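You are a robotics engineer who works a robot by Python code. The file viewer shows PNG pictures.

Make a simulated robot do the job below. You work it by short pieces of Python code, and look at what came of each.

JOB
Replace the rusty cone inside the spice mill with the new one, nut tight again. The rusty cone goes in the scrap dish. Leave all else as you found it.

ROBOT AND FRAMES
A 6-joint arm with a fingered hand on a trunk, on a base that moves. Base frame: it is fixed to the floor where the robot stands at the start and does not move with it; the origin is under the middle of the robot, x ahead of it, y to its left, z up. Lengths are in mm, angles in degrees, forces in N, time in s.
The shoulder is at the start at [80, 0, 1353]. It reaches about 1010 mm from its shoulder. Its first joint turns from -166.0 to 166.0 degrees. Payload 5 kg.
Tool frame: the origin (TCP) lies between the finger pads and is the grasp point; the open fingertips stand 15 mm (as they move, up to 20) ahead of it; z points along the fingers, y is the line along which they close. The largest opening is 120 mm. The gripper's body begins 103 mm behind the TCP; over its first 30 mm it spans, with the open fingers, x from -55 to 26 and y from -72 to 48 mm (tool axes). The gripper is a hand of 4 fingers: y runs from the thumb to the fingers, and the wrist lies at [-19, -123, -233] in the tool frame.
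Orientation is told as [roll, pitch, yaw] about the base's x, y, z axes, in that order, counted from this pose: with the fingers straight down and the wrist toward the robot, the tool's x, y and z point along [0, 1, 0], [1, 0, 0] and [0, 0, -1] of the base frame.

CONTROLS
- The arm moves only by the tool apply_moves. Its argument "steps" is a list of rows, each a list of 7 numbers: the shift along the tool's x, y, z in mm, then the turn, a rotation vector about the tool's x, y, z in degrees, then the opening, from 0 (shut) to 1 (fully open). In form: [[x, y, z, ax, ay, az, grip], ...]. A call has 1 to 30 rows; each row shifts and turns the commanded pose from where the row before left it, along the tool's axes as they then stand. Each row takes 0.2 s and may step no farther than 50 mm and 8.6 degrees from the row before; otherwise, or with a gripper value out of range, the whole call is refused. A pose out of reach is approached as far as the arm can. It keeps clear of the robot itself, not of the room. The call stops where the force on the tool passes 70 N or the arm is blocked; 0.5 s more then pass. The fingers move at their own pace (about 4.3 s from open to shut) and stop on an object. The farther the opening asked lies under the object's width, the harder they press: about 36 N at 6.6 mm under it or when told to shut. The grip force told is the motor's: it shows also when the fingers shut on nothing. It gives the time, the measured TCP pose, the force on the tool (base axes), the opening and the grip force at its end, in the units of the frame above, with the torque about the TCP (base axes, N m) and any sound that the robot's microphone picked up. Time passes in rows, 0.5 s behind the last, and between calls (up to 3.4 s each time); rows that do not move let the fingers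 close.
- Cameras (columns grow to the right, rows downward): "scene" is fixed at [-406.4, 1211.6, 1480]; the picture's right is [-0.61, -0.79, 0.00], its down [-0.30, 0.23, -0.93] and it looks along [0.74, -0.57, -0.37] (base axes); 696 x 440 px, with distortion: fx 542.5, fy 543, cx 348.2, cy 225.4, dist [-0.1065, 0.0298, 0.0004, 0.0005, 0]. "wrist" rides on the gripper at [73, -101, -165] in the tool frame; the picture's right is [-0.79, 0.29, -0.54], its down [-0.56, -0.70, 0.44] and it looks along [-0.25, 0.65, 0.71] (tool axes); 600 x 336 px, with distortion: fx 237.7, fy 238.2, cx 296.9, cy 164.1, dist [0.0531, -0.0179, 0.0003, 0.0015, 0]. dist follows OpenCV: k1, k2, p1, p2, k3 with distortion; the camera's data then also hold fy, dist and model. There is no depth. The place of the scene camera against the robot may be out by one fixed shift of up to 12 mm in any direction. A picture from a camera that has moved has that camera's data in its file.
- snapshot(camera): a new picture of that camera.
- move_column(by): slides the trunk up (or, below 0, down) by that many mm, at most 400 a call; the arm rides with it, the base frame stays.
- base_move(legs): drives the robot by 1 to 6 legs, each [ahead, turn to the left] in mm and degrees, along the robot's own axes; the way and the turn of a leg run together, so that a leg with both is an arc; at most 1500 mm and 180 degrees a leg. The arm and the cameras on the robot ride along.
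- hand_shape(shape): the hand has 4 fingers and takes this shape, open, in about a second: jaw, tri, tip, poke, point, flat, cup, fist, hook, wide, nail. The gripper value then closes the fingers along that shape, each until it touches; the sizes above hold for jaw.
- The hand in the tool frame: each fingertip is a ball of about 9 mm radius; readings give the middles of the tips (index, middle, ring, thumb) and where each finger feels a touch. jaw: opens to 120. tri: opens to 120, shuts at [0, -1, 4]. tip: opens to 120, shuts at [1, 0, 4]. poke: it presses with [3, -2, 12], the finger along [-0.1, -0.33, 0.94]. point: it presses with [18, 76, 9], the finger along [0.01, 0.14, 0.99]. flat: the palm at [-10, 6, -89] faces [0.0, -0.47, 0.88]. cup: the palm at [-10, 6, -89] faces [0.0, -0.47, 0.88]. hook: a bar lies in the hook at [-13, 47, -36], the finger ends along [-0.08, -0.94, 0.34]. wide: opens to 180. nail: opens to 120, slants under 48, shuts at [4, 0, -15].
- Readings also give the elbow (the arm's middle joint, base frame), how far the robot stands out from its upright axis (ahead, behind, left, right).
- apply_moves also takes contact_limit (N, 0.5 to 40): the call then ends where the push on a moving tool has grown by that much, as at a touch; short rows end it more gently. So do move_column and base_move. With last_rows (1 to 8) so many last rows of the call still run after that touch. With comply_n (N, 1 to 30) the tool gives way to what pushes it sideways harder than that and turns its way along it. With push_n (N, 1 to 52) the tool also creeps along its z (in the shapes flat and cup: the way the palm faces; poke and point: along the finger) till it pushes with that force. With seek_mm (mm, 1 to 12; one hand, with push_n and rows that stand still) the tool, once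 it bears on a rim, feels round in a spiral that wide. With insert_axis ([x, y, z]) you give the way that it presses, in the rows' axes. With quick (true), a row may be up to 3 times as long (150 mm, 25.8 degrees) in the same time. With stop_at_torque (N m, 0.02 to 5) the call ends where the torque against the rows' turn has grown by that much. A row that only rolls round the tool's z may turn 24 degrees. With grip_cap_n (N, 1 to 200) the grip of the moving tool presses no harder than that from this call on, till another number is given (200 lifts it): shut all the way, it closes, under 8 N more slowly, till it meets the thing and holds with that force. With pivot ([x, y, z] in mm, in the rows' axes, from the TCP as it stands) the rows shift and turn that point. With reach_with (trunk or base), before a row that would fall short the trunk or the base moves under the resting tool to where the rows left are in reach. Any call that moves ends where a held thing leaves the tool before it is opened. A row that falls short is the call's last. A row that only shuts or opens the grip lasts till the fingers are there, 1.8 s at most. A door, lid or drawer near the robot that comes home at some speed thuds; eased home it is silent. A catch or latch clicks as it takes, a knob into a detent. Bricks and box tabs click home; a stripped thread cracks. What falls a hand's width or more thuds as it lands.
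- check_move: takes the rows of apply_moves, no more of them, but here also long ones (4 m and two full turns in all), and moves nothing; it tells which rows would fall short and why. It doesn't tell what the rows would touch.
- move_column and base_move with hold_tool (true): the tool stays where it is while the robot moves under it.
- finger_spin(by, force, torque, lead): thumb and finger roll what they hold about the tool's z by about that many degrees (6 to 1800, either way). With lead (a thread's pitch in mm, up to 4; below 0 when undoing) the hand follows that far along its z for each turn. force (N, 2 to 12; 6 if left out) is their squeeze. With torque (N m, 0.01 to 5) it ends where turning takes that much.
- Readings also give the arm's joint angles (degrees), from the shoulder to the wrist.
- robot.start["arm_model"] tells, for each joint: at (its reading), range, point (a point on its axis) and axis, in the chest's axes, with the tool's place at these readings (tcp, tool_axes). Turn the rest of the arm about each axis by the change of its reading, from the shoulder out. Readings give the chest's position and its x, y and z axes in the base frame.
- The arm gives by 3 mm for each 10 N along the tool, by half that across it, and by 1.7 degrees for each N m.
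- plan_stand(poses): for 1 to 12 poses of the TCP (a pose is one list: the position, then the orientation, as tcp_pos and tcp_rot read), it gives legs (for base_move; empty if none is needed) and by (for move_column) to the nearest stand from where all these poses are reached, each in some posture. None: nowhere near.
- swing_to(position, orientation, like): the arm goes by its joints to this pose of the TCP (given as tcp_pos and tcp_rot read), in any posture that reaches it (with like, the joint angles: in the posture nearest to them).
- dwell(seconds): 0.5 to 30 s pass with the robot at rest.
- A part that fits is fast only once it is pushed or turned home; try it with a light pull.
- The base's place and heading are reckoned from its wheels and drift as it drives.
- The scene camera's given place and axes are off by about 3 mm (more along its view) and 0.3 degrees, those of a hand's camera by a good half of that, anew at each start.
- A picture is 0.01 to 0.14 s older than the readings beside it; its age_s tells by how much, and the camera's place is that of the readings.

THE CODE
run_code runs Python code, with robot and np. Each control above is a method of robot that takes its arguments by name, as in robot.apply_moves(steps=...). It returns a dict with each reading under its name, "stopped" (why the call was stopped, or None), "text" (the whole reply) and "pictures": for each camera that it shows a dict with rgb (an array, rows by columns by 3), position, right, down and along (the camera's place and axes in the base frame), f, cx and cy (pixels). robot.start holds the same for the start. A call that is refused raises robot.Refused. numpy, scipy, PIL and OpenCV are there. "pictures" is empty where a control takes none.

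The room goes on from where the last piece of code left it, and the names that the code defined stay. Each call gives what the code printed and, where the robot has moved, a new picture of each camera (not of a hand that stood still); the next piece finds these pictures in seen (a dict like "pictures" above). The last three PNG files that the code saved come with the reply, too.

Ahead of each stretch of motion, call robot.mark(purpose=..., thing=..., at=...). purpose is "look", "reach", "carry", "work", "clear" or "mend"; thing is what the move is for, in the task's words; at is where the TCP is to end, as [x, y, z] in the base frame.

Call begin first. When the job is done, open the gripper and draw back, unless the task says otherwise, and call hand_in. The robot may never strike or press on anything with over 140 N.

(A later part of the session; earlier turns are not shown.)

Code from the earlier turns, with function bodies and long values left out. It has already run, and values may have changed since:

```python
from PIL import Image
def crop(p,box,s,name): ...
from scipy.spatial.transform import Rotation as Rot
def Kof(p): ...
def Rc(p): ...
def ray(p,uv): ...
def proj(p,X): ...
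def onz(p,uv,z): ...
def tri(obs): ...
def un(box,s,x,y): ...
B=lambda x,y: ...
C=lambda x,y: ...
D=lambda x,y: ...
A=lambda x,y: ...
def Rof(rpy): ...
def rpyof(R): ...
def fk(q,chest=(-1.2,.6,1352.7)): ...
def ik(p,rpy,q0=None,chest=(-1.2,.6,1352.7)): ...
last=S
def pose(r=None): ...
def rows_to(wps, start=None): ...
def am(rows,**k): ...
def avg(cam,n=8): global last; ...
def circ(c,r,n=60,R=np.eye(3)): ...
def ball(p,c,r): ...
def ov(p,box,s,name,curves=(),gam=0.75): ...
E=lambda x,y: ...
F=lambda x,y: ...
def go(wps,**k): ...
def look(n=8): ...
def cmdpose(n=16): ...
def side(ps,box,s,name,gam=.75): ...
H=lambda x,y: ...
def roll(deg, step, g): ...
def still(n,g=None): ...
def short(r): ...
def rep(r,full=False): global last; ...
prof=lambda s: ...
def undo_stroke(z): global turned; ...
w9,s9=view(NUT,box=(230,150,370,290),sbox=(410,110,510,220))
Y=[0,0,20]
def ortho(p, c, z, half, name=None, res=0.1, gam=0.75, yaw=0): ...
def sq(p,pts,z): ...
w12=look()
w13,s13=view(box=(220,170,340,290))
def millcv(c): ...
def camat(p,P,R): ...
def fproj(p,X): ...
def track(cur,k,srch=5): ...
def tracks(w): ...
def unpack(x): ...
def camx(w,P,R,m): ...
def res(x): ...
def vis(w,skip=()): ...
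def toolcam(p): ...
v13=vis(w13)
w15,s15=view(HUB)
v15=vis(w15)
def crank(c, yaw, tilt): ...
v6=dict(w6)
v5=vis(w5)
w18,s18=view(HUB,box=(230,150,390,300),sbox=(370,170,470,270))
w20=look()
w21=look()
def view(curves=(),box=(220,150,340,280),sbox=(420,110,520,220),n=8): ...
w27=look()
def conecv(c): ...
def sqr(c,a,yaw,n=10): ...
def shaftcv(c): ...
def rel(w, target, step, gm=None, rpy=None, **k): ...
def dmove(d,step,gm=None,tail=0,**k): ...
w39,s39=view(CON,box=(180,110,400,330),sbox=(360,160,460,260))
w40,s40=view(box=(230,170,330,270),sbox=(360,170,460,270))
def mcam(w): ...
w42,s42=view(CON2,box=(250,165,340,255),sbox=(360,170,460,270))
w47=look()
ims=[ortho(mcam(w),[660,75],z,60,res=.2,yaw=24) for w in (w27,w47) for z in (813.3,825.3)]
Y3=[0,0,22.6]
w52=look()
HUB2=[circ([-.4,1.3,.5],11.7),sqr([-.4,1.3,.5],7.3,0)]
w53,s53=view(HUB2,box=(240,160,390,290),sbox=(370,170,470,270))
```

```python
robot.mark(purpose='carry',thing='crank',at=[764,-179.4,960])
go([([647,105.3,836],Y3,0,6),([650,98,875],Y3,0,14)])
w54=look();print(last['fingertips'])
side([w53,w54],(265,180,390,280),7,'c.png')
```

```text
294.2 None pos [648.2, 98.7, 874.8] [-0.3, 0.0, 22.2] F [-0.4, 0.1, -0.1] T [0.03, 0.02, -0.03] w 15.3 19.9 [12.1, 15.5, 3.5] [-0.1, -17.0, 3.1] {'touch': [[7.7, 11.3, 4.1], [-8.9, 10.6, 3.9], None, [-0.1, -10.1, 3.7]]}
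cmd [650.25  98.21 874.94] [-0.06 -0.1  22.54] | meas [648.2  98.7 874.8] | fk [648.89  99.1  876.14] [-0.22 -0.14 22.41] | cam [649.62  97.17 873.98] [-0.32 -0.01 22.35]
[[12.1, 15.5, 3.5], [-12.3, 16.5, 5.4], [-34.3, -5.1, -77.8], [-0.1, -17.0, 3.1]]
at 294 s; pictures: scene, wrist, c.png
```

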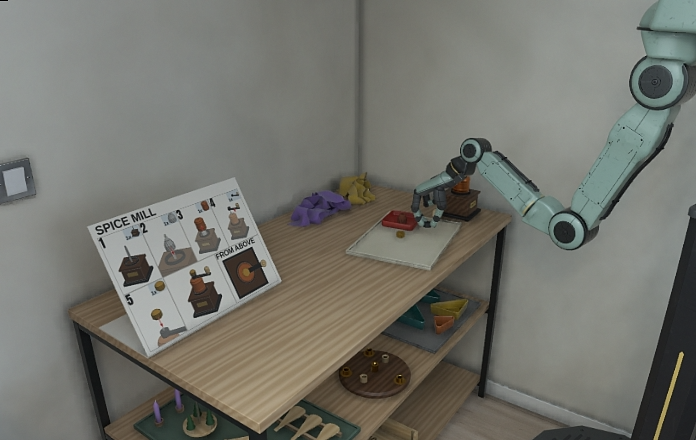

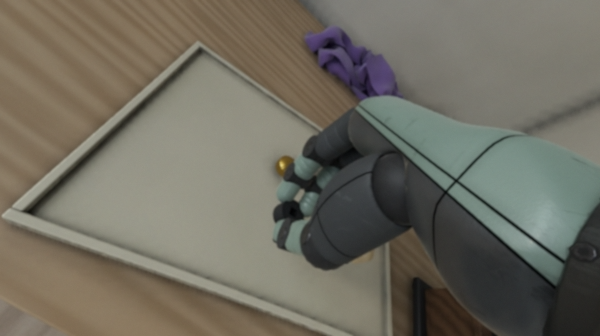

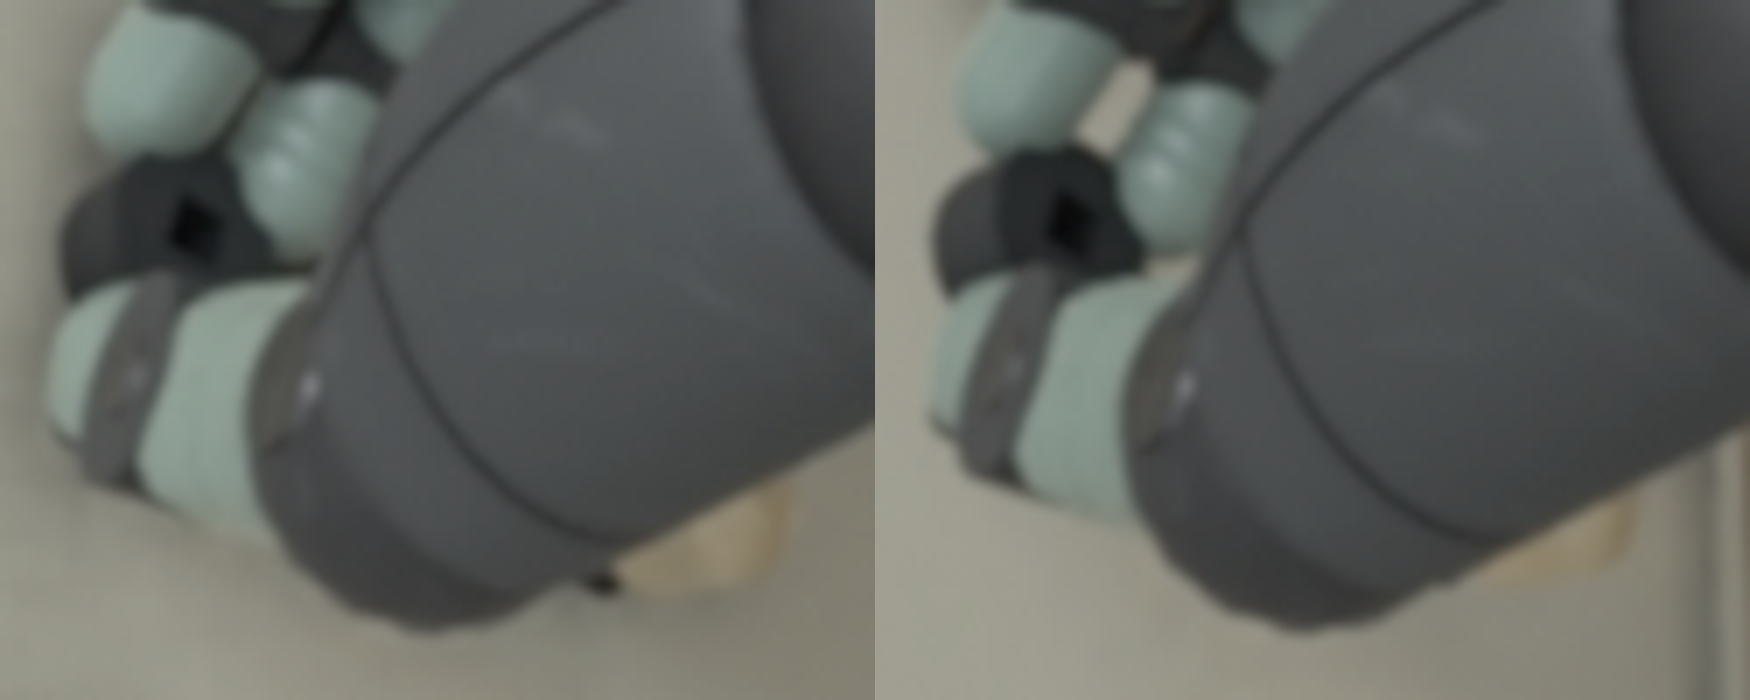

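```python
go([([665,60,935],Y3,0,25),([715,-50,1003],[0,0,20],0,36),([757,-165,1006],[0,0,19],0,26),([763,-179.6,1001],[0,0,19],0,8),([763,-179.6,992],[0,0,19],0,4.5)])
w55,s55=view(HUB2,box=(240,160,390,290));v55=vis(w55);print(last['fingertips'])
side([w53,w54,w55],(270,190,385,275),5,'c.png')
```

```text
297.9 None pos [764.0, -181.9, 991.6] [-0.1, 0.2, 19.0] F [0.1, 0.3, -1.1] T [0.05, 0.03, 0.0] w 15.3 20.1 [12.1, 15.5, 3.5] [-0.1, -17.0, 3.1] {'touch': [[8.0, 10.3, 4.2], [-8.5, 10.2, 4.2], None, [-0.4, -10.0, 2.6]]}
cmd [ 763.65 -179.86  991.27] [ 0.08 -0.02 19.01] | meas [ 764.  -181.9  991.6] | fk [ 763.07 -181.84  992.7 ] [-0.15  0.16 18.87] | cam [ 763.51 -181.9   989.28] [-0.15  0.24 18.96]
vis [ 764.01 -180.82  991.67] [-0.05  0.17 18.93] 10 rms 0.59
[[12.1, 15.5, 3.5], [-12.1, 14.5, 3.7], [-34.3, -5.1, -77.8], [-0.1, -17.0, 3.1]]
at 298 s; pictures: scene, wrist, a.png, b.png, c.png
```

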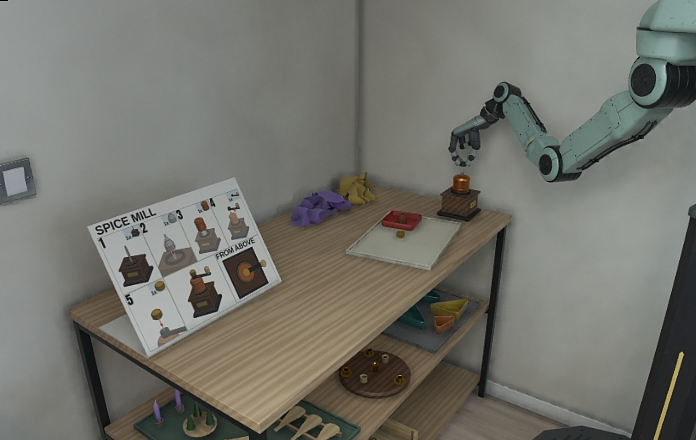

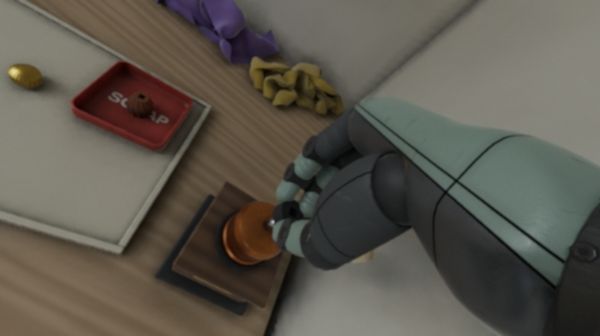

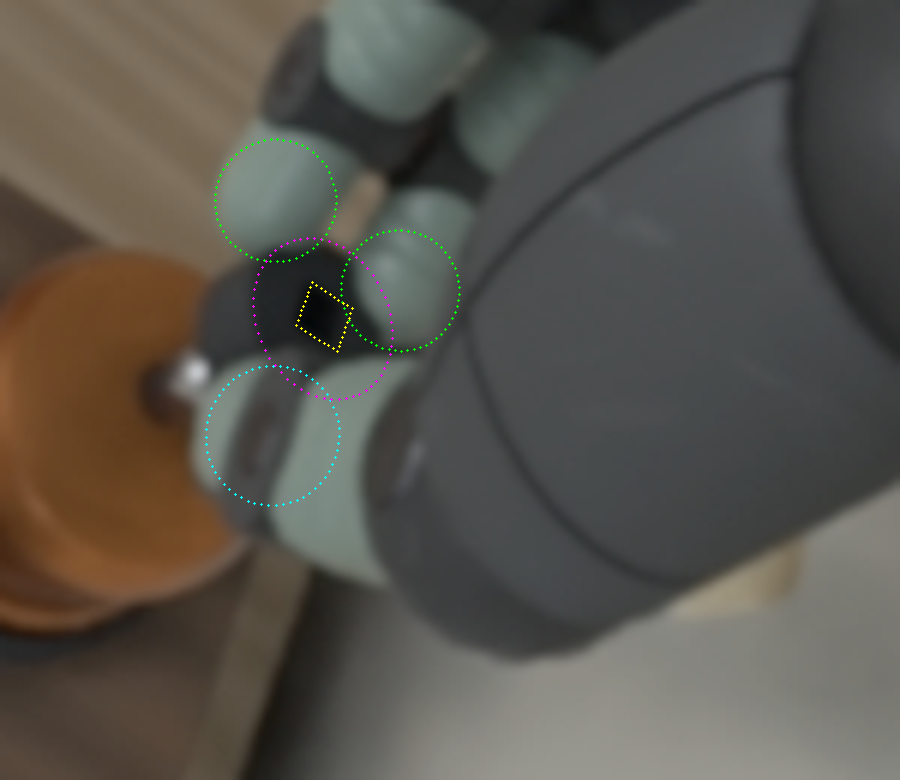

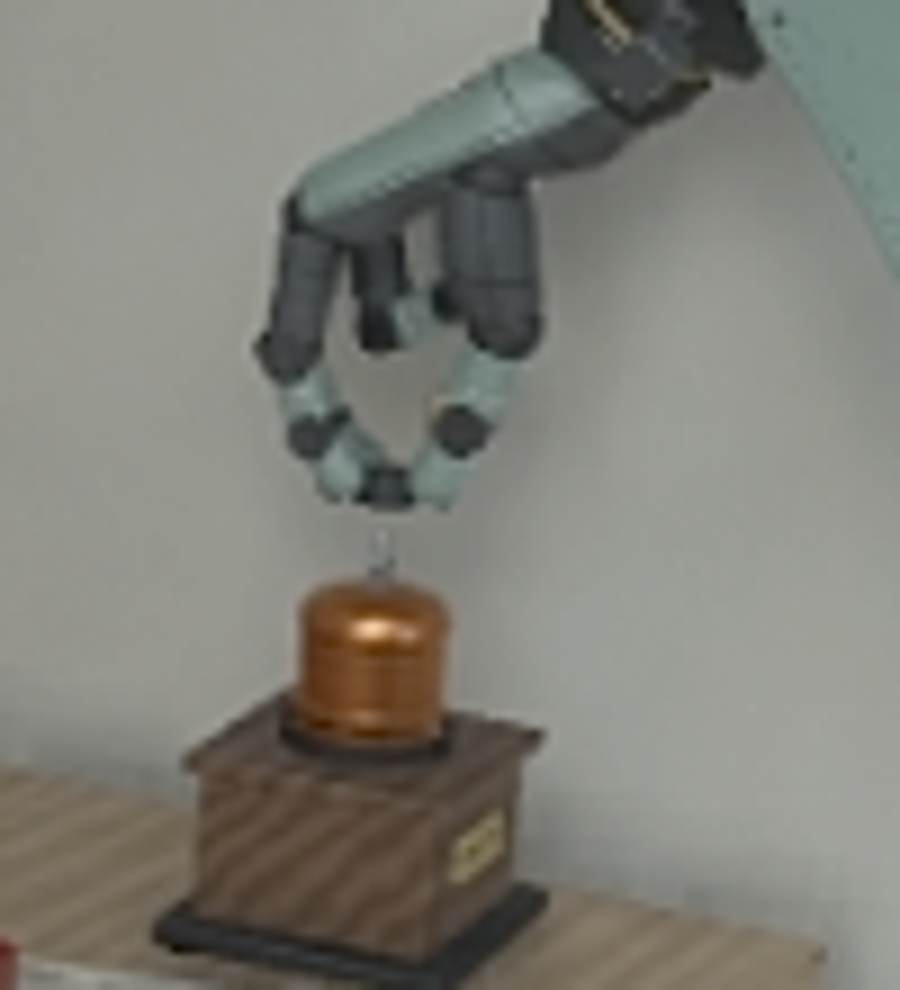

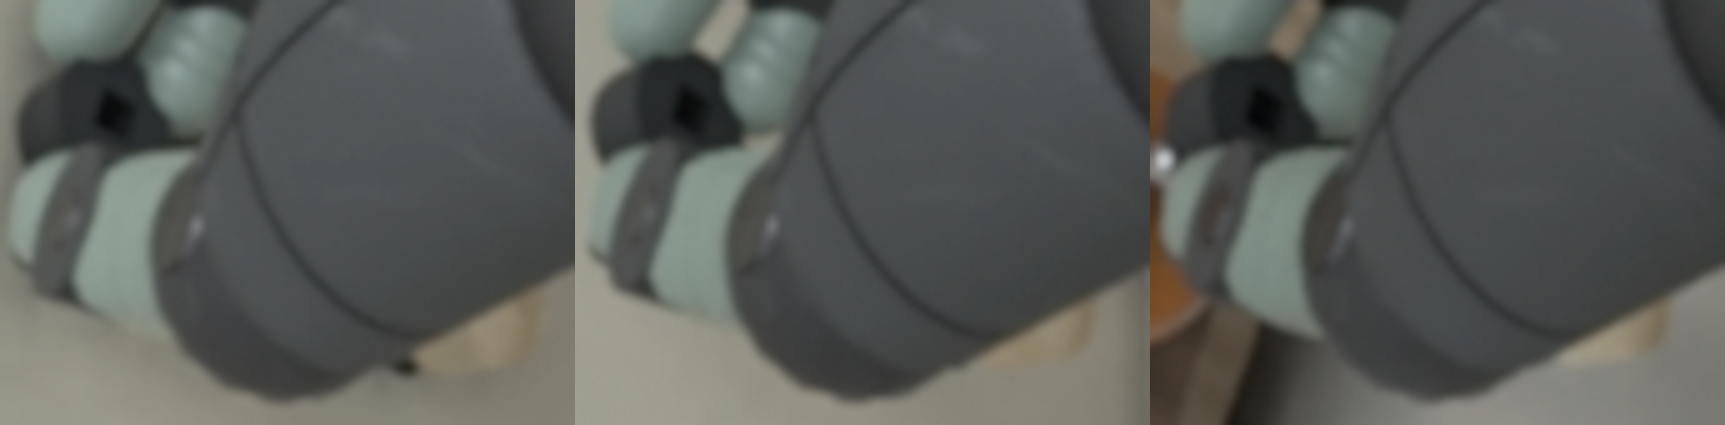

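```python
side([w15,w53,w54,w55],(345,243,385,273),11,'a.png')
side([w15,w53,w54,w55],(268,195,308,228),11,'b.png',gam=.45)
t=toolcam(w55)
h0=np.array([-.4,1.3,.5]);piv=np.array([-.4,1.3,4])
for nm,pt in (('knob',h0+[-71.5,0,-14]),('armend',h0+[-78,-6.5,14]),('hole',h0),('bottom',h0+[0,0,14.5])):
    out=[]
    for ax in np.eye(3):
        Rr=Rot.from_rotvec(np.radians(ax)).as_matrix();out.append(proj(t,piv+Rr@(pt-piv))[0]-proj(t,pt)[0])
    print(nm,proj(t,pt)[0],'per deg',out,'per mm',[proj(t,pt+ax)[0]-proj(t,pt)[0] for ax in np.eye(3)])
```

```text
knob [366.29 249.17] per deg [array([ 0.03, -0.33]), array([-0.82,  0.43]), array([-0.14,  1.33])] per mm [array([-0.83, -0.55]), array([ 0.1 , -1.06]), array([-0.85,  0.21])]
armend [348.61 264.43] per deg [array([0.06, 0.17]), array([-1.14,  0.11]), array([-0.3 ,  1.35])] per mm [array([-0.78, -0.49]), array([ 0.14, -1.03]), array([-0.73,  0.15])]
hole [293.56 212.25] per deg [array([ 0.02, -0.06]), array([0.06, 0.04]), array([0., 0.])] per mm [array([-0.93, -0.6 ]), array([ 0.34, -0.97]), array([-0.62,  0.35])]
bottom [284.99 217.12] per deg [array([-0.07,  0.18]), array([-0.17, -0.11]), array([0., 0.])] per mm [array([-0.89, -0.56]), array([ 0.35, -0.94]), array([-0.56,  0.32])]
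at 298 s; pictures: a.png, b.png
```

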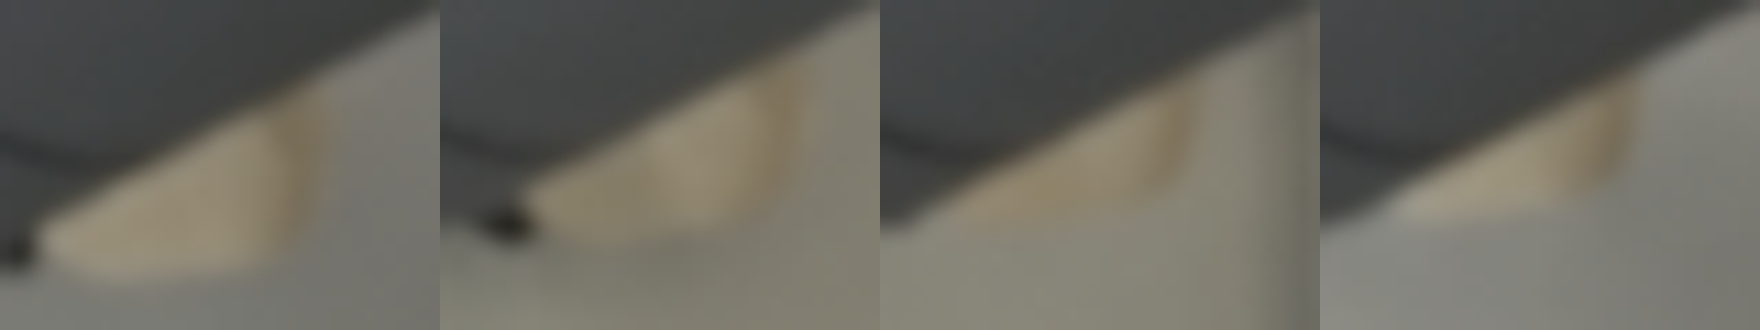

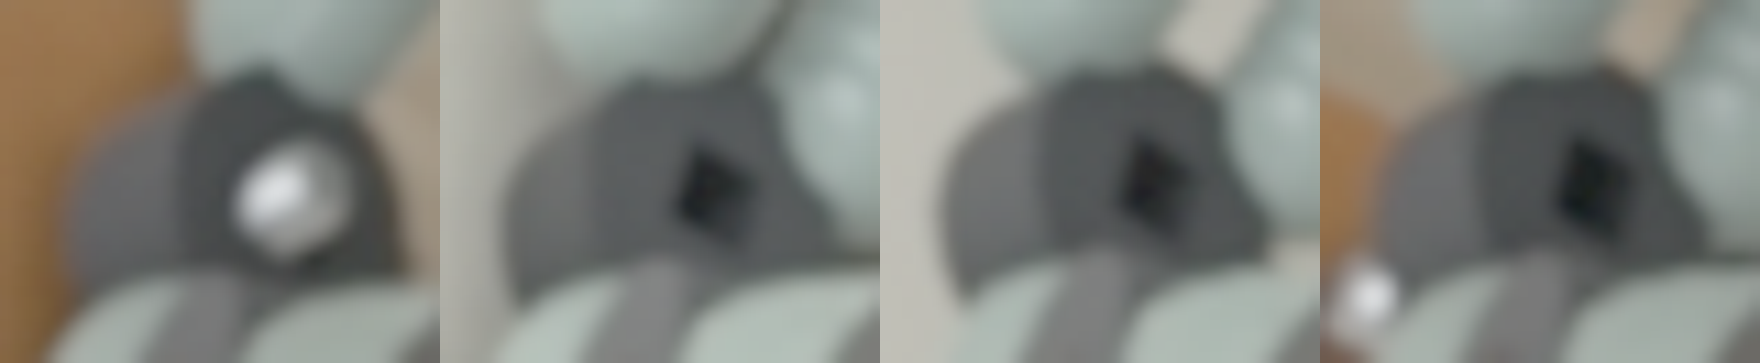

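```python
def crankm(c,R):
    # c: centre of the hub's top; R: crank axes (z up, arm along -y)
    t=np.linspace(10,78,25)
    arm=np.r_[np.c_[0*t+6,-t,0*t-11],np.c_[0*t-6,-t,0*t-11],np.c_[np.linspace(-6,6,6),np.full(6,-78),np.full(6,-11)]]
    knob=np.concatenate([circ([0,-72,z],r,36) for z,r in ((-10,7),(2,11.7),(12,11.7),(19,6))])
    return [q@R.T+c for q in (np.r_[circ([0,0,0],11.7,36),sqr([0,0,0],7.3,0,4)],circ([0,0,-14.5],11.7,36),arm,knob)]
Rz=lambda yaw,tilt=0:Rot.from_euler('xz',[tilt,yaw],degrees=True).as_matrix()
def panel(v,cv,size=500):
    uv=proj(v,np.concatenate(cv));c=(uv.min(0)+uv.max(0))/2;h=int(np.ptp(uv,axis=0).max()/2+6);b=(int(c[0]-h),int(c[1]-h),int(c[0]-h)+2*h,int(c[1]-h)+2*h)
    ov(v,b,(size+.01)/(2*h),'/tmp/p.bmp',cv,gam=.6);return np.array(Image.open('/tmp/p.bmp'))[:size,:size]
def sheet(ps,name):
    n=(len(ps)+1)//2;Image.fromarray(np.vstack([np.hstack(ps[:n]),np.hstack(ps[n:])])).save(name)
cv=crankm(np.array([648.3,105.7,823.8]),Rz(22.6))
sheet([panel(mcam(w),cv,640) for w in (w47,w42,w40,w53)],'a.png')
cv=crankm(np.array([765,-179.2,960]),Rz(19.7))
sheet([panel(v,cv,640) for v in (v5,v6,vis(w9),v15)],'b.png')
```

```text
vis [ 762.17 -151.19 1004.27] [-0.01 -0.02 20.  ] 8 rms 0.57
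at 298 s; pictures: a.png, b.png
```

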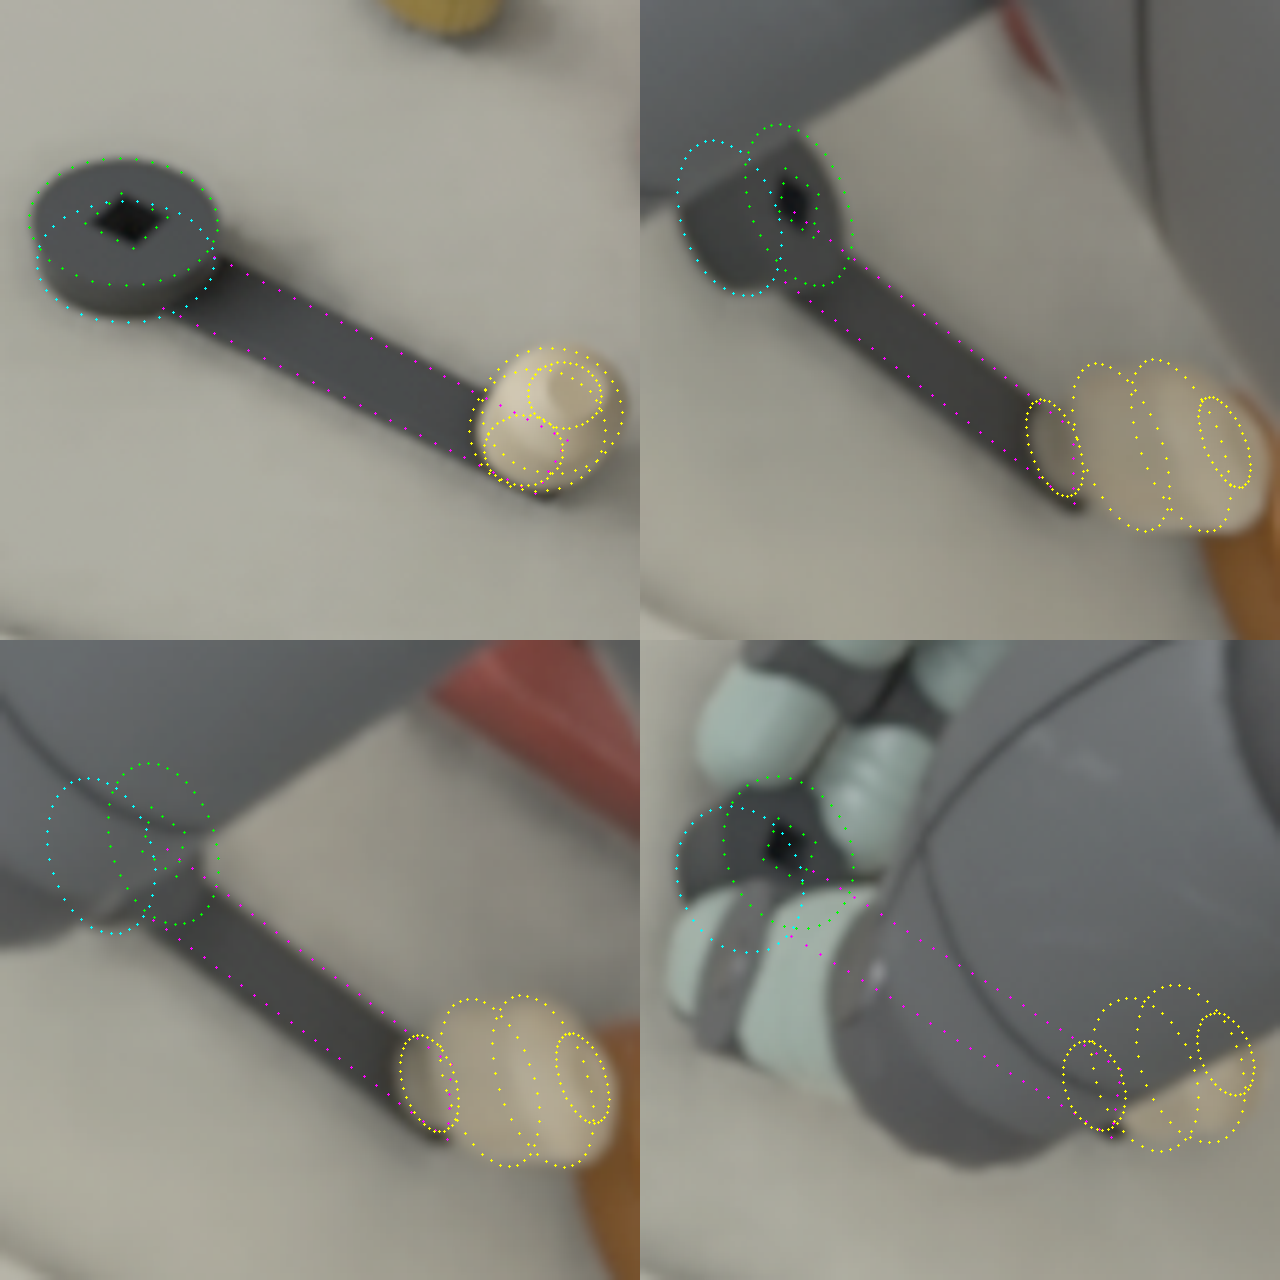

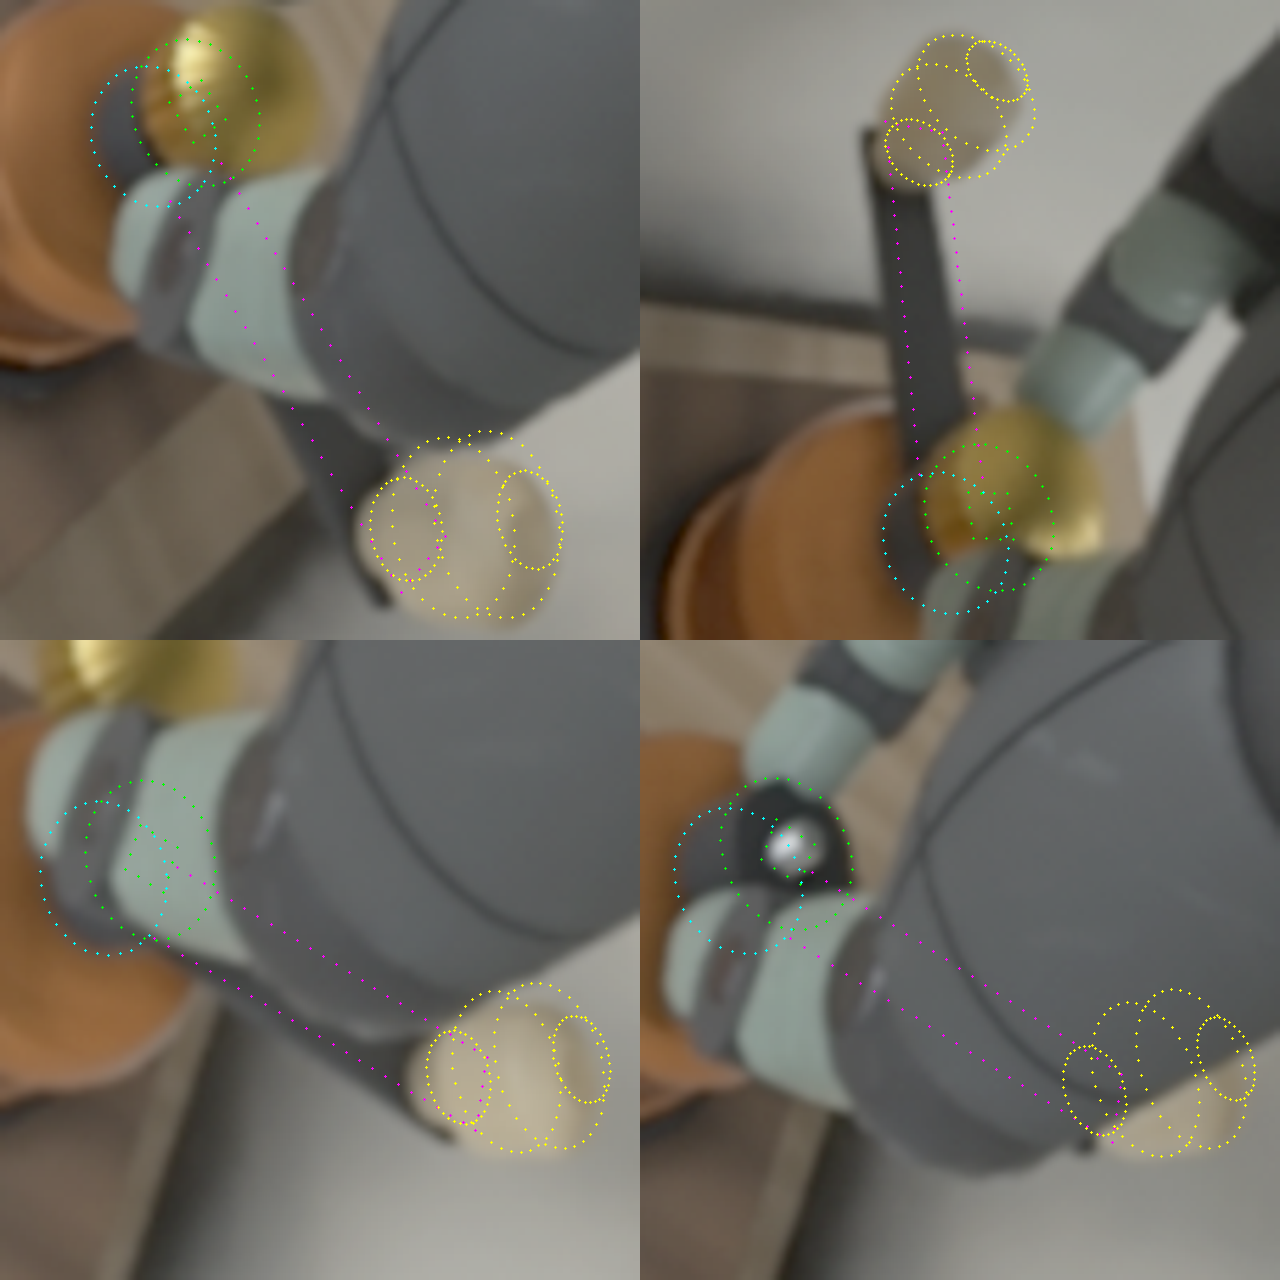

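```python
Rc_=Rot.from_rotvec(np.radians([0,5,-2.2])).as_matrix()@(Rof([-.33,0,22.35]).T@Rof([0,0,22.6]))
top=onz(t,un((268,195),11,277,183),.5);bot=top+Rc_@[0,0,14.5];print(top,bot)
Rt=Rof([0,0,19.7])@Rot.from_rotvec(np.radians([0,1.2,0])).as_matrix()@Rc_.T
Pt=np.array([765.3,-179.3,969.5])-Rt@bot;print(Pt,rpyof(Rt))
rel(w55,Pt,2,None,rpyof(Rt))
w56,s56=view(HUB2,box=(240,160,390,290));v56=vis(w56)
print('bottom',w56['Pv']+w56['Rv']@bot)
```

```text
[0.71 1.76 0.5 ] [ 2.06  1.73 14.94]
[ 763.93 -180.75  984.55] [-4.13 -0.06 17.25]
299.2 None pos [762.9, -179.7, 984.9] [-3.8, -0.2, 17.1] F [-0.3, 0.3, -0.4] T [0.04, 0.0, -0.02] w 15.3 19.9 [12.1, 15.5, 3.5] [-0.1, -17.0, 3.1] {'touch': [[7.8, 10.5, 4.0], [-7.2, 10.2, 4.3], None, [0.4, -10.5, 3.3]]}
cmd [ 763.54 -179.9   984.04] [-3.99 -0.26 17.36] | meas [ 762.9 -179.7  984.9] | fk [ 761.48 -179.11  985.48] [-3.8  -0.2  17.17] | cam [ 761.7  -181.81  985.15] [-3.93 -0.28 17.13]
vis [ 762.59 -179.56  985.93] [-3.79 -0.18 17.13] 10 rms 0.96
bottom [ 763.97 -178.02  970.89]
at 299 s; pictures: scene, wrist, a.png, b.png
```

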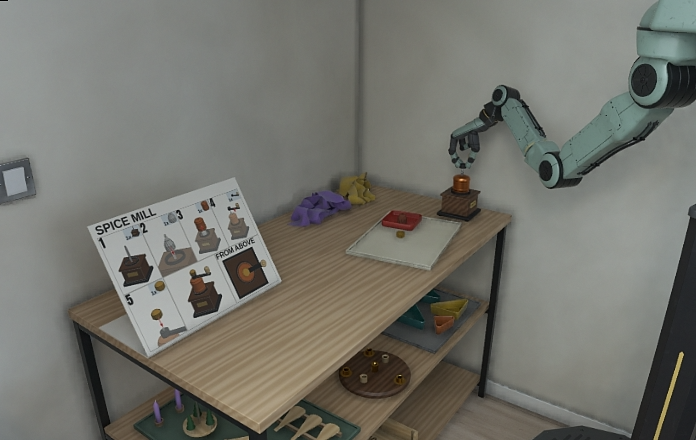

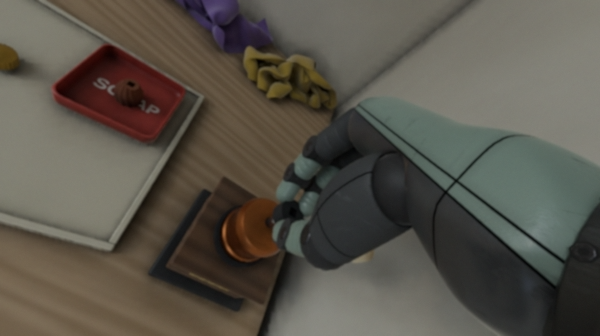

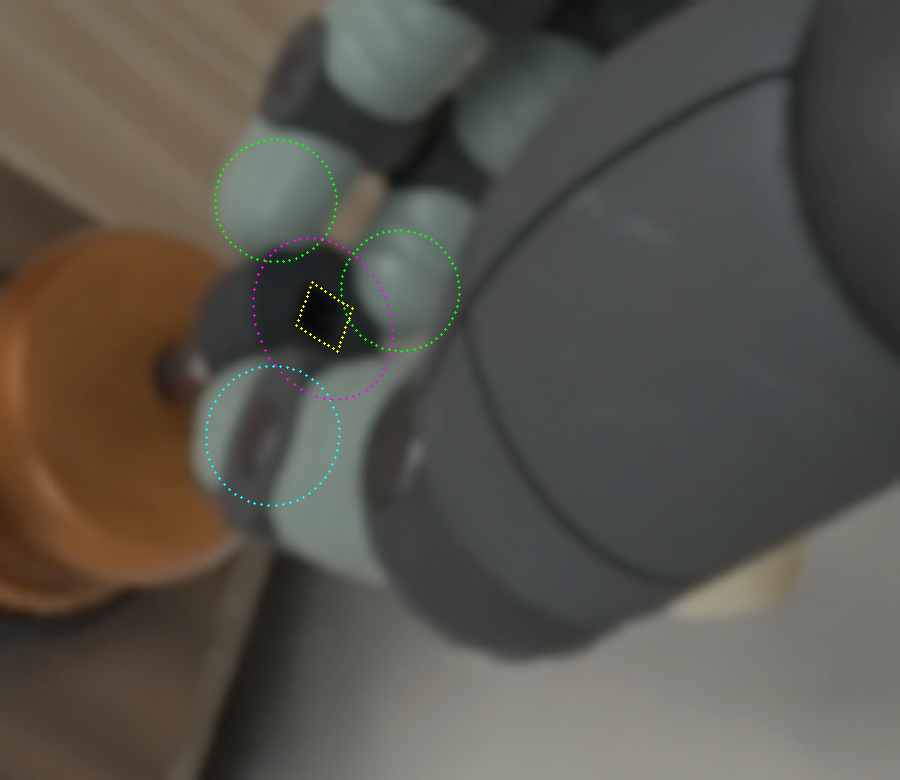

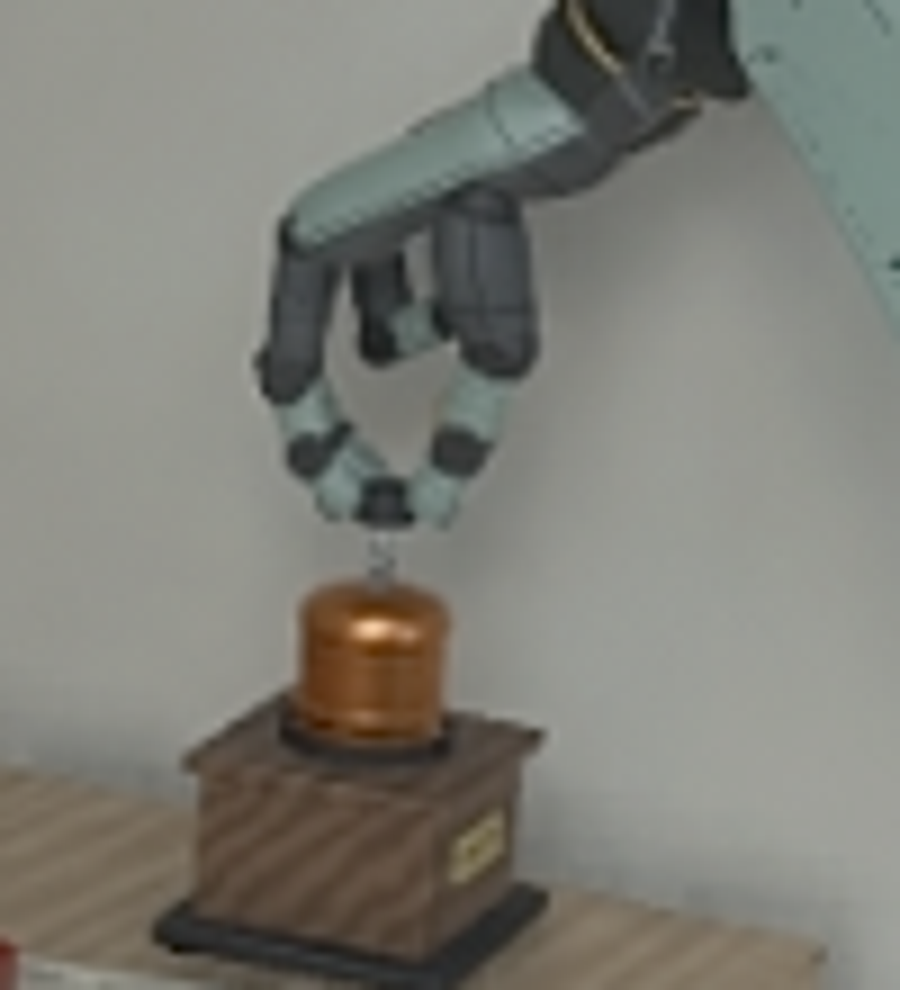

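```python
def dmove(d,step,gm=None,tail=0,**k):
    R=cmdpose()[1];rows=rows_to([(np.array(d,float),None,gm,step)],(np.zeros(3),R));return am(rows+still(tail,rows[-1][6]),**k)
dmove([.6,-1.0,-2.5],1.0)
w57=look();v57=vis(w57);print('bottom',w57['Pv']+w57['Rv']@bot)
```

```text
300.2 None pos [764.1, -182.1, 981.8] [-3.8, -0.2, 17.2] F [1.2, 0.6, -0.1] T [0.01, 0.0, 0.0] w 15.3 20.2 [12.1, 15.5, 3.5] [-0.1, -17.0, 3.1] {'touch': [[8.4, 10.2, 3.3], [-7.9, 11.0, 3.3], None, [-0.2, -9.7, 3.1]]}
cmd [ 764.26 -180.81  981.47] [-4.02 -0.22 17.38] | meas [ 764.1 -182.1  981.8] | fk [ 762.74 -181.7   982.74] [-3.77 -0.2  17.12] | cam [ 764.29 -181.5   981.25] [-3.93 -0.16 17.21]
vis [ 763.94 -181.49  982.31] [-3.75 -0.17 17.18] 10 rms 0.95
bottom [ 765.31 -179.94  967.28]
at 300 s; pictures: scene, wrist
```

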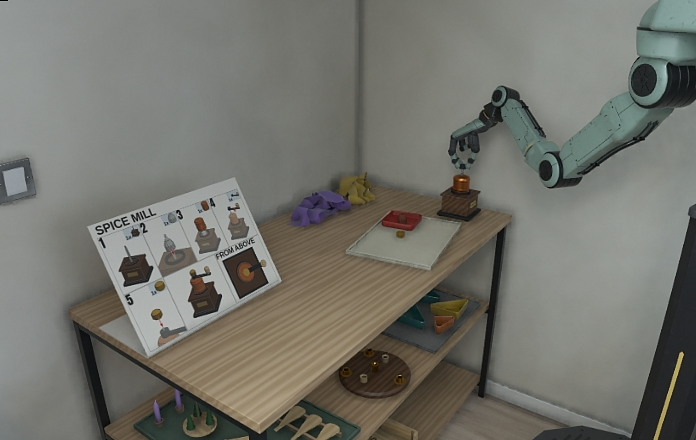

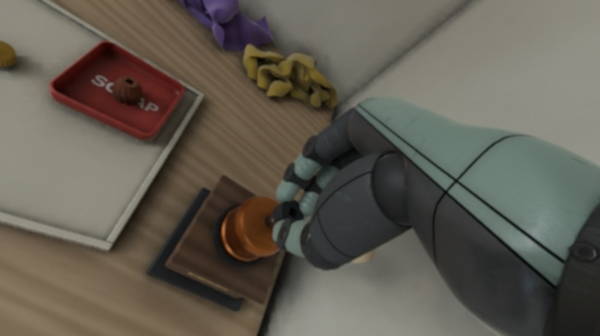

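```python
Rq=cmdpose()[1]
am(rows_to([([-.1,.2,-1.5],None,None,1.5),([-.1,.2,-26],None,None,1.8)],(np.zeros(3),Rq)),contact_limit=3)
w58,s58=view(HUB2,box=(240,160,390,290));v58=vis(w58);print('bottom',w58['Pv']+w58['Rv']@bot)
```

```text
304.2 stopped in row 16: the force on the tool changed by as much as was asked; the commanded pose now lies on the row's line, as far along as the tool got pos [763.9, -179.8, 958.3] [-3.8, -0.2, 17.2] F [1.8, -0.1, -0.8] T [0.02, 0.0, -0.01] w 16.0 20.0 [10.8, 16.4, 4.4] [0.8, -18.2, 2.8] {'touch': [[7.6, 11.4, 4.2], [-8.2, 9.9, 3.3], None, [0.2, -11.6, 3.1]], 'stopped in row 16': "the force on the tool changed by as much as was asked; the commanded pose now lies on the row's line, as far along as the tool got"}
cmd [ 764.16 -180.93  958.21] [-3.97 -0.18 17.33] | meas [ 763.9 -179.8  958.3] | fk [ 763.46 -179.34  959.02] [-3.72 -0.15 17.22] | cam [ 764.49 -181.4   957.55] [-3.87 -0.2  17.21]
vis [ 764.69 -179.82  959.19] [-3.78 -0.15 17.16] 9 rms 0.8
bottom [ 766.07 -178.27  944.15]
at 304 s; pictures: scene, wrist, a.png, b.png
```

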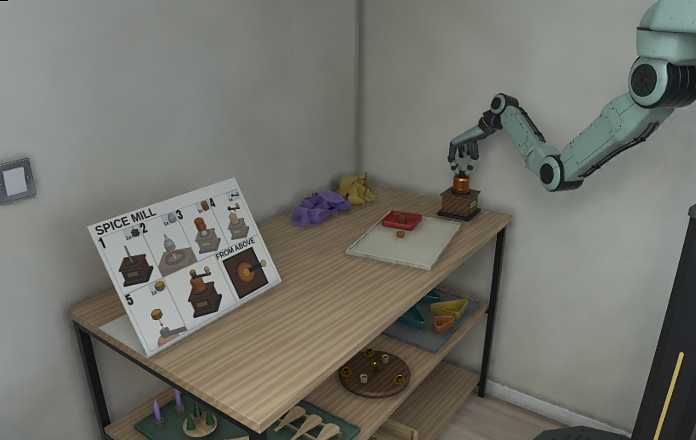

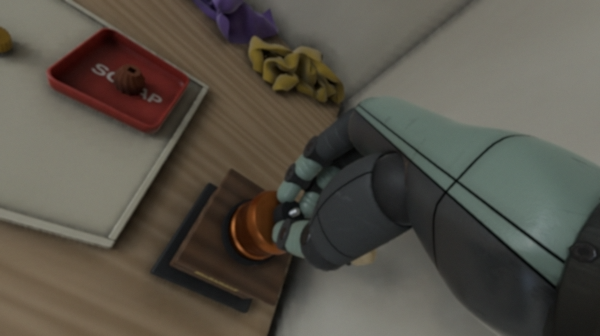

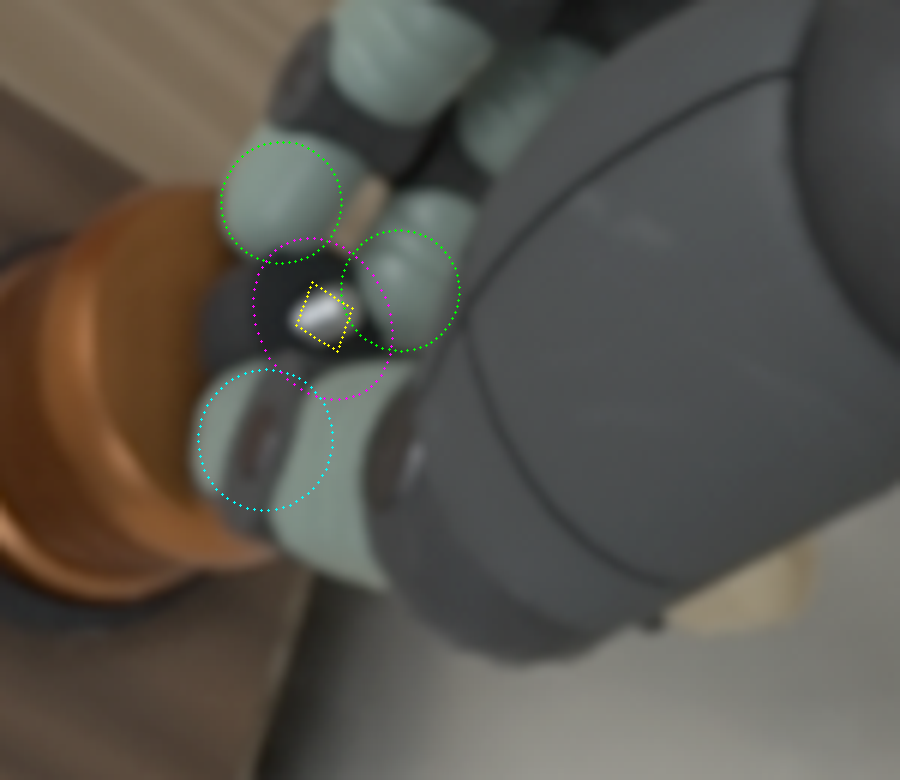

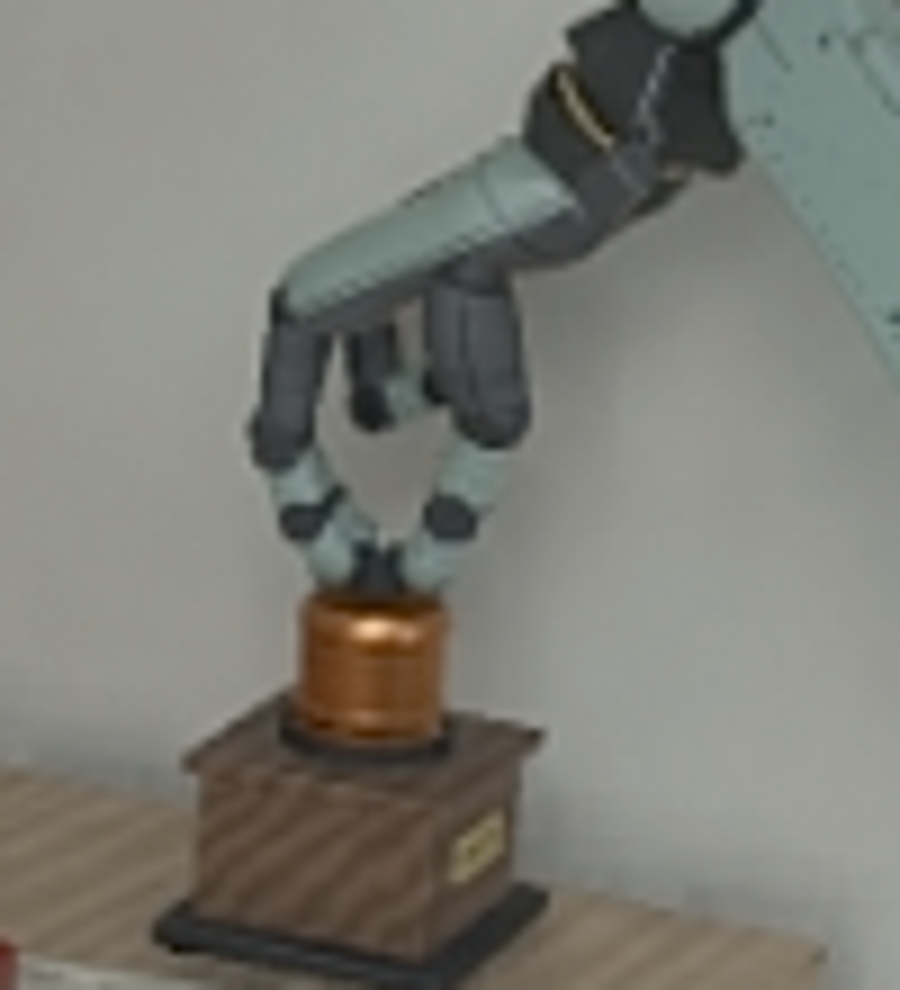

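```python
robot.mark(purpose='clear',thing='crank',at=[765,-180,992])
am(still(1,34/120))
go([([764.3,-180.8,972],None,34,7),([765,-180,992],Y,38,11)])
w59=look();v59=vis(w59);s59=avg('scene',4)
robot.mark(purpose='reach',thing='nut',at=[729.5,137,824.6])
for w,uv in ((w12,un((255,175),9,925-630,375)),):
    print(onz(mcam(w),uv,817.5))
print(tri([(mcam(w12),un((255,175),9,925-630,375)),(mcam(w18),un((230,150),6,315,182)),(mcam(w39),(140.3,180.7)),(mcam(w47),(175.5,96.3))]))
cv=[circ([765,-179.2,960],11.7),circ([765,-179.2,965],3,20),circ([765,-179.2,935],27.5)]
ov(v13,(235,190,305,260),12,'a.png',cv,gam=.6);ov(v59,(235,190,305,260),12,'b.png',cv,gam=.6)
side([s13,s59],(445,158,480,198),20,'c.png')
```

```text
305.9 None pos [762.2, -181.4, 958.9] [-3.8, -0.2, 17.2] F [0.74, 0.21, 0.02] T [-0.02, 0.01, 0.0] w 36.2 0.0 [11.2, 26.2, 3.5] [-0.6, -27.1, 2.8] {}
307.0 None pos [762.0, -180.5, 992.8] [-0.3, 0.0, 20.0] F [0.0, 0.1, -0.1] T [-0.01, 0.04, -0.01] w 39.3 0.1 [10.6, 28.5, 3.3] [0.1, -28.6, 1.7] {}
cmd [ 764.98 -180.14  991.5 ] [-0.13 -0.11 20.01] | meas [ 762.  -180.5  992.8] | fk [ 762.48 -179.47  992.26] [-0.21  0.05 20.04] | cam [ 763.57 -180.66  990.88] [-0.32 -0.04 20.06]
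vis [ 763.8  -179.55  992.53] [-0.3  -0.02 20.06] 10 rms 0.71
[727.99 136.76 817.5 ]
(array([727.7 , 136.81, 818.25]), [np.float64(0.20432290797421873), np.float64(1.2040511316033593), np.float64(0.9924858823557076), np.float64(0.17254267331225132)])
at 307 s; pictures: scene, wrist, a.png, b.png, c.png
```

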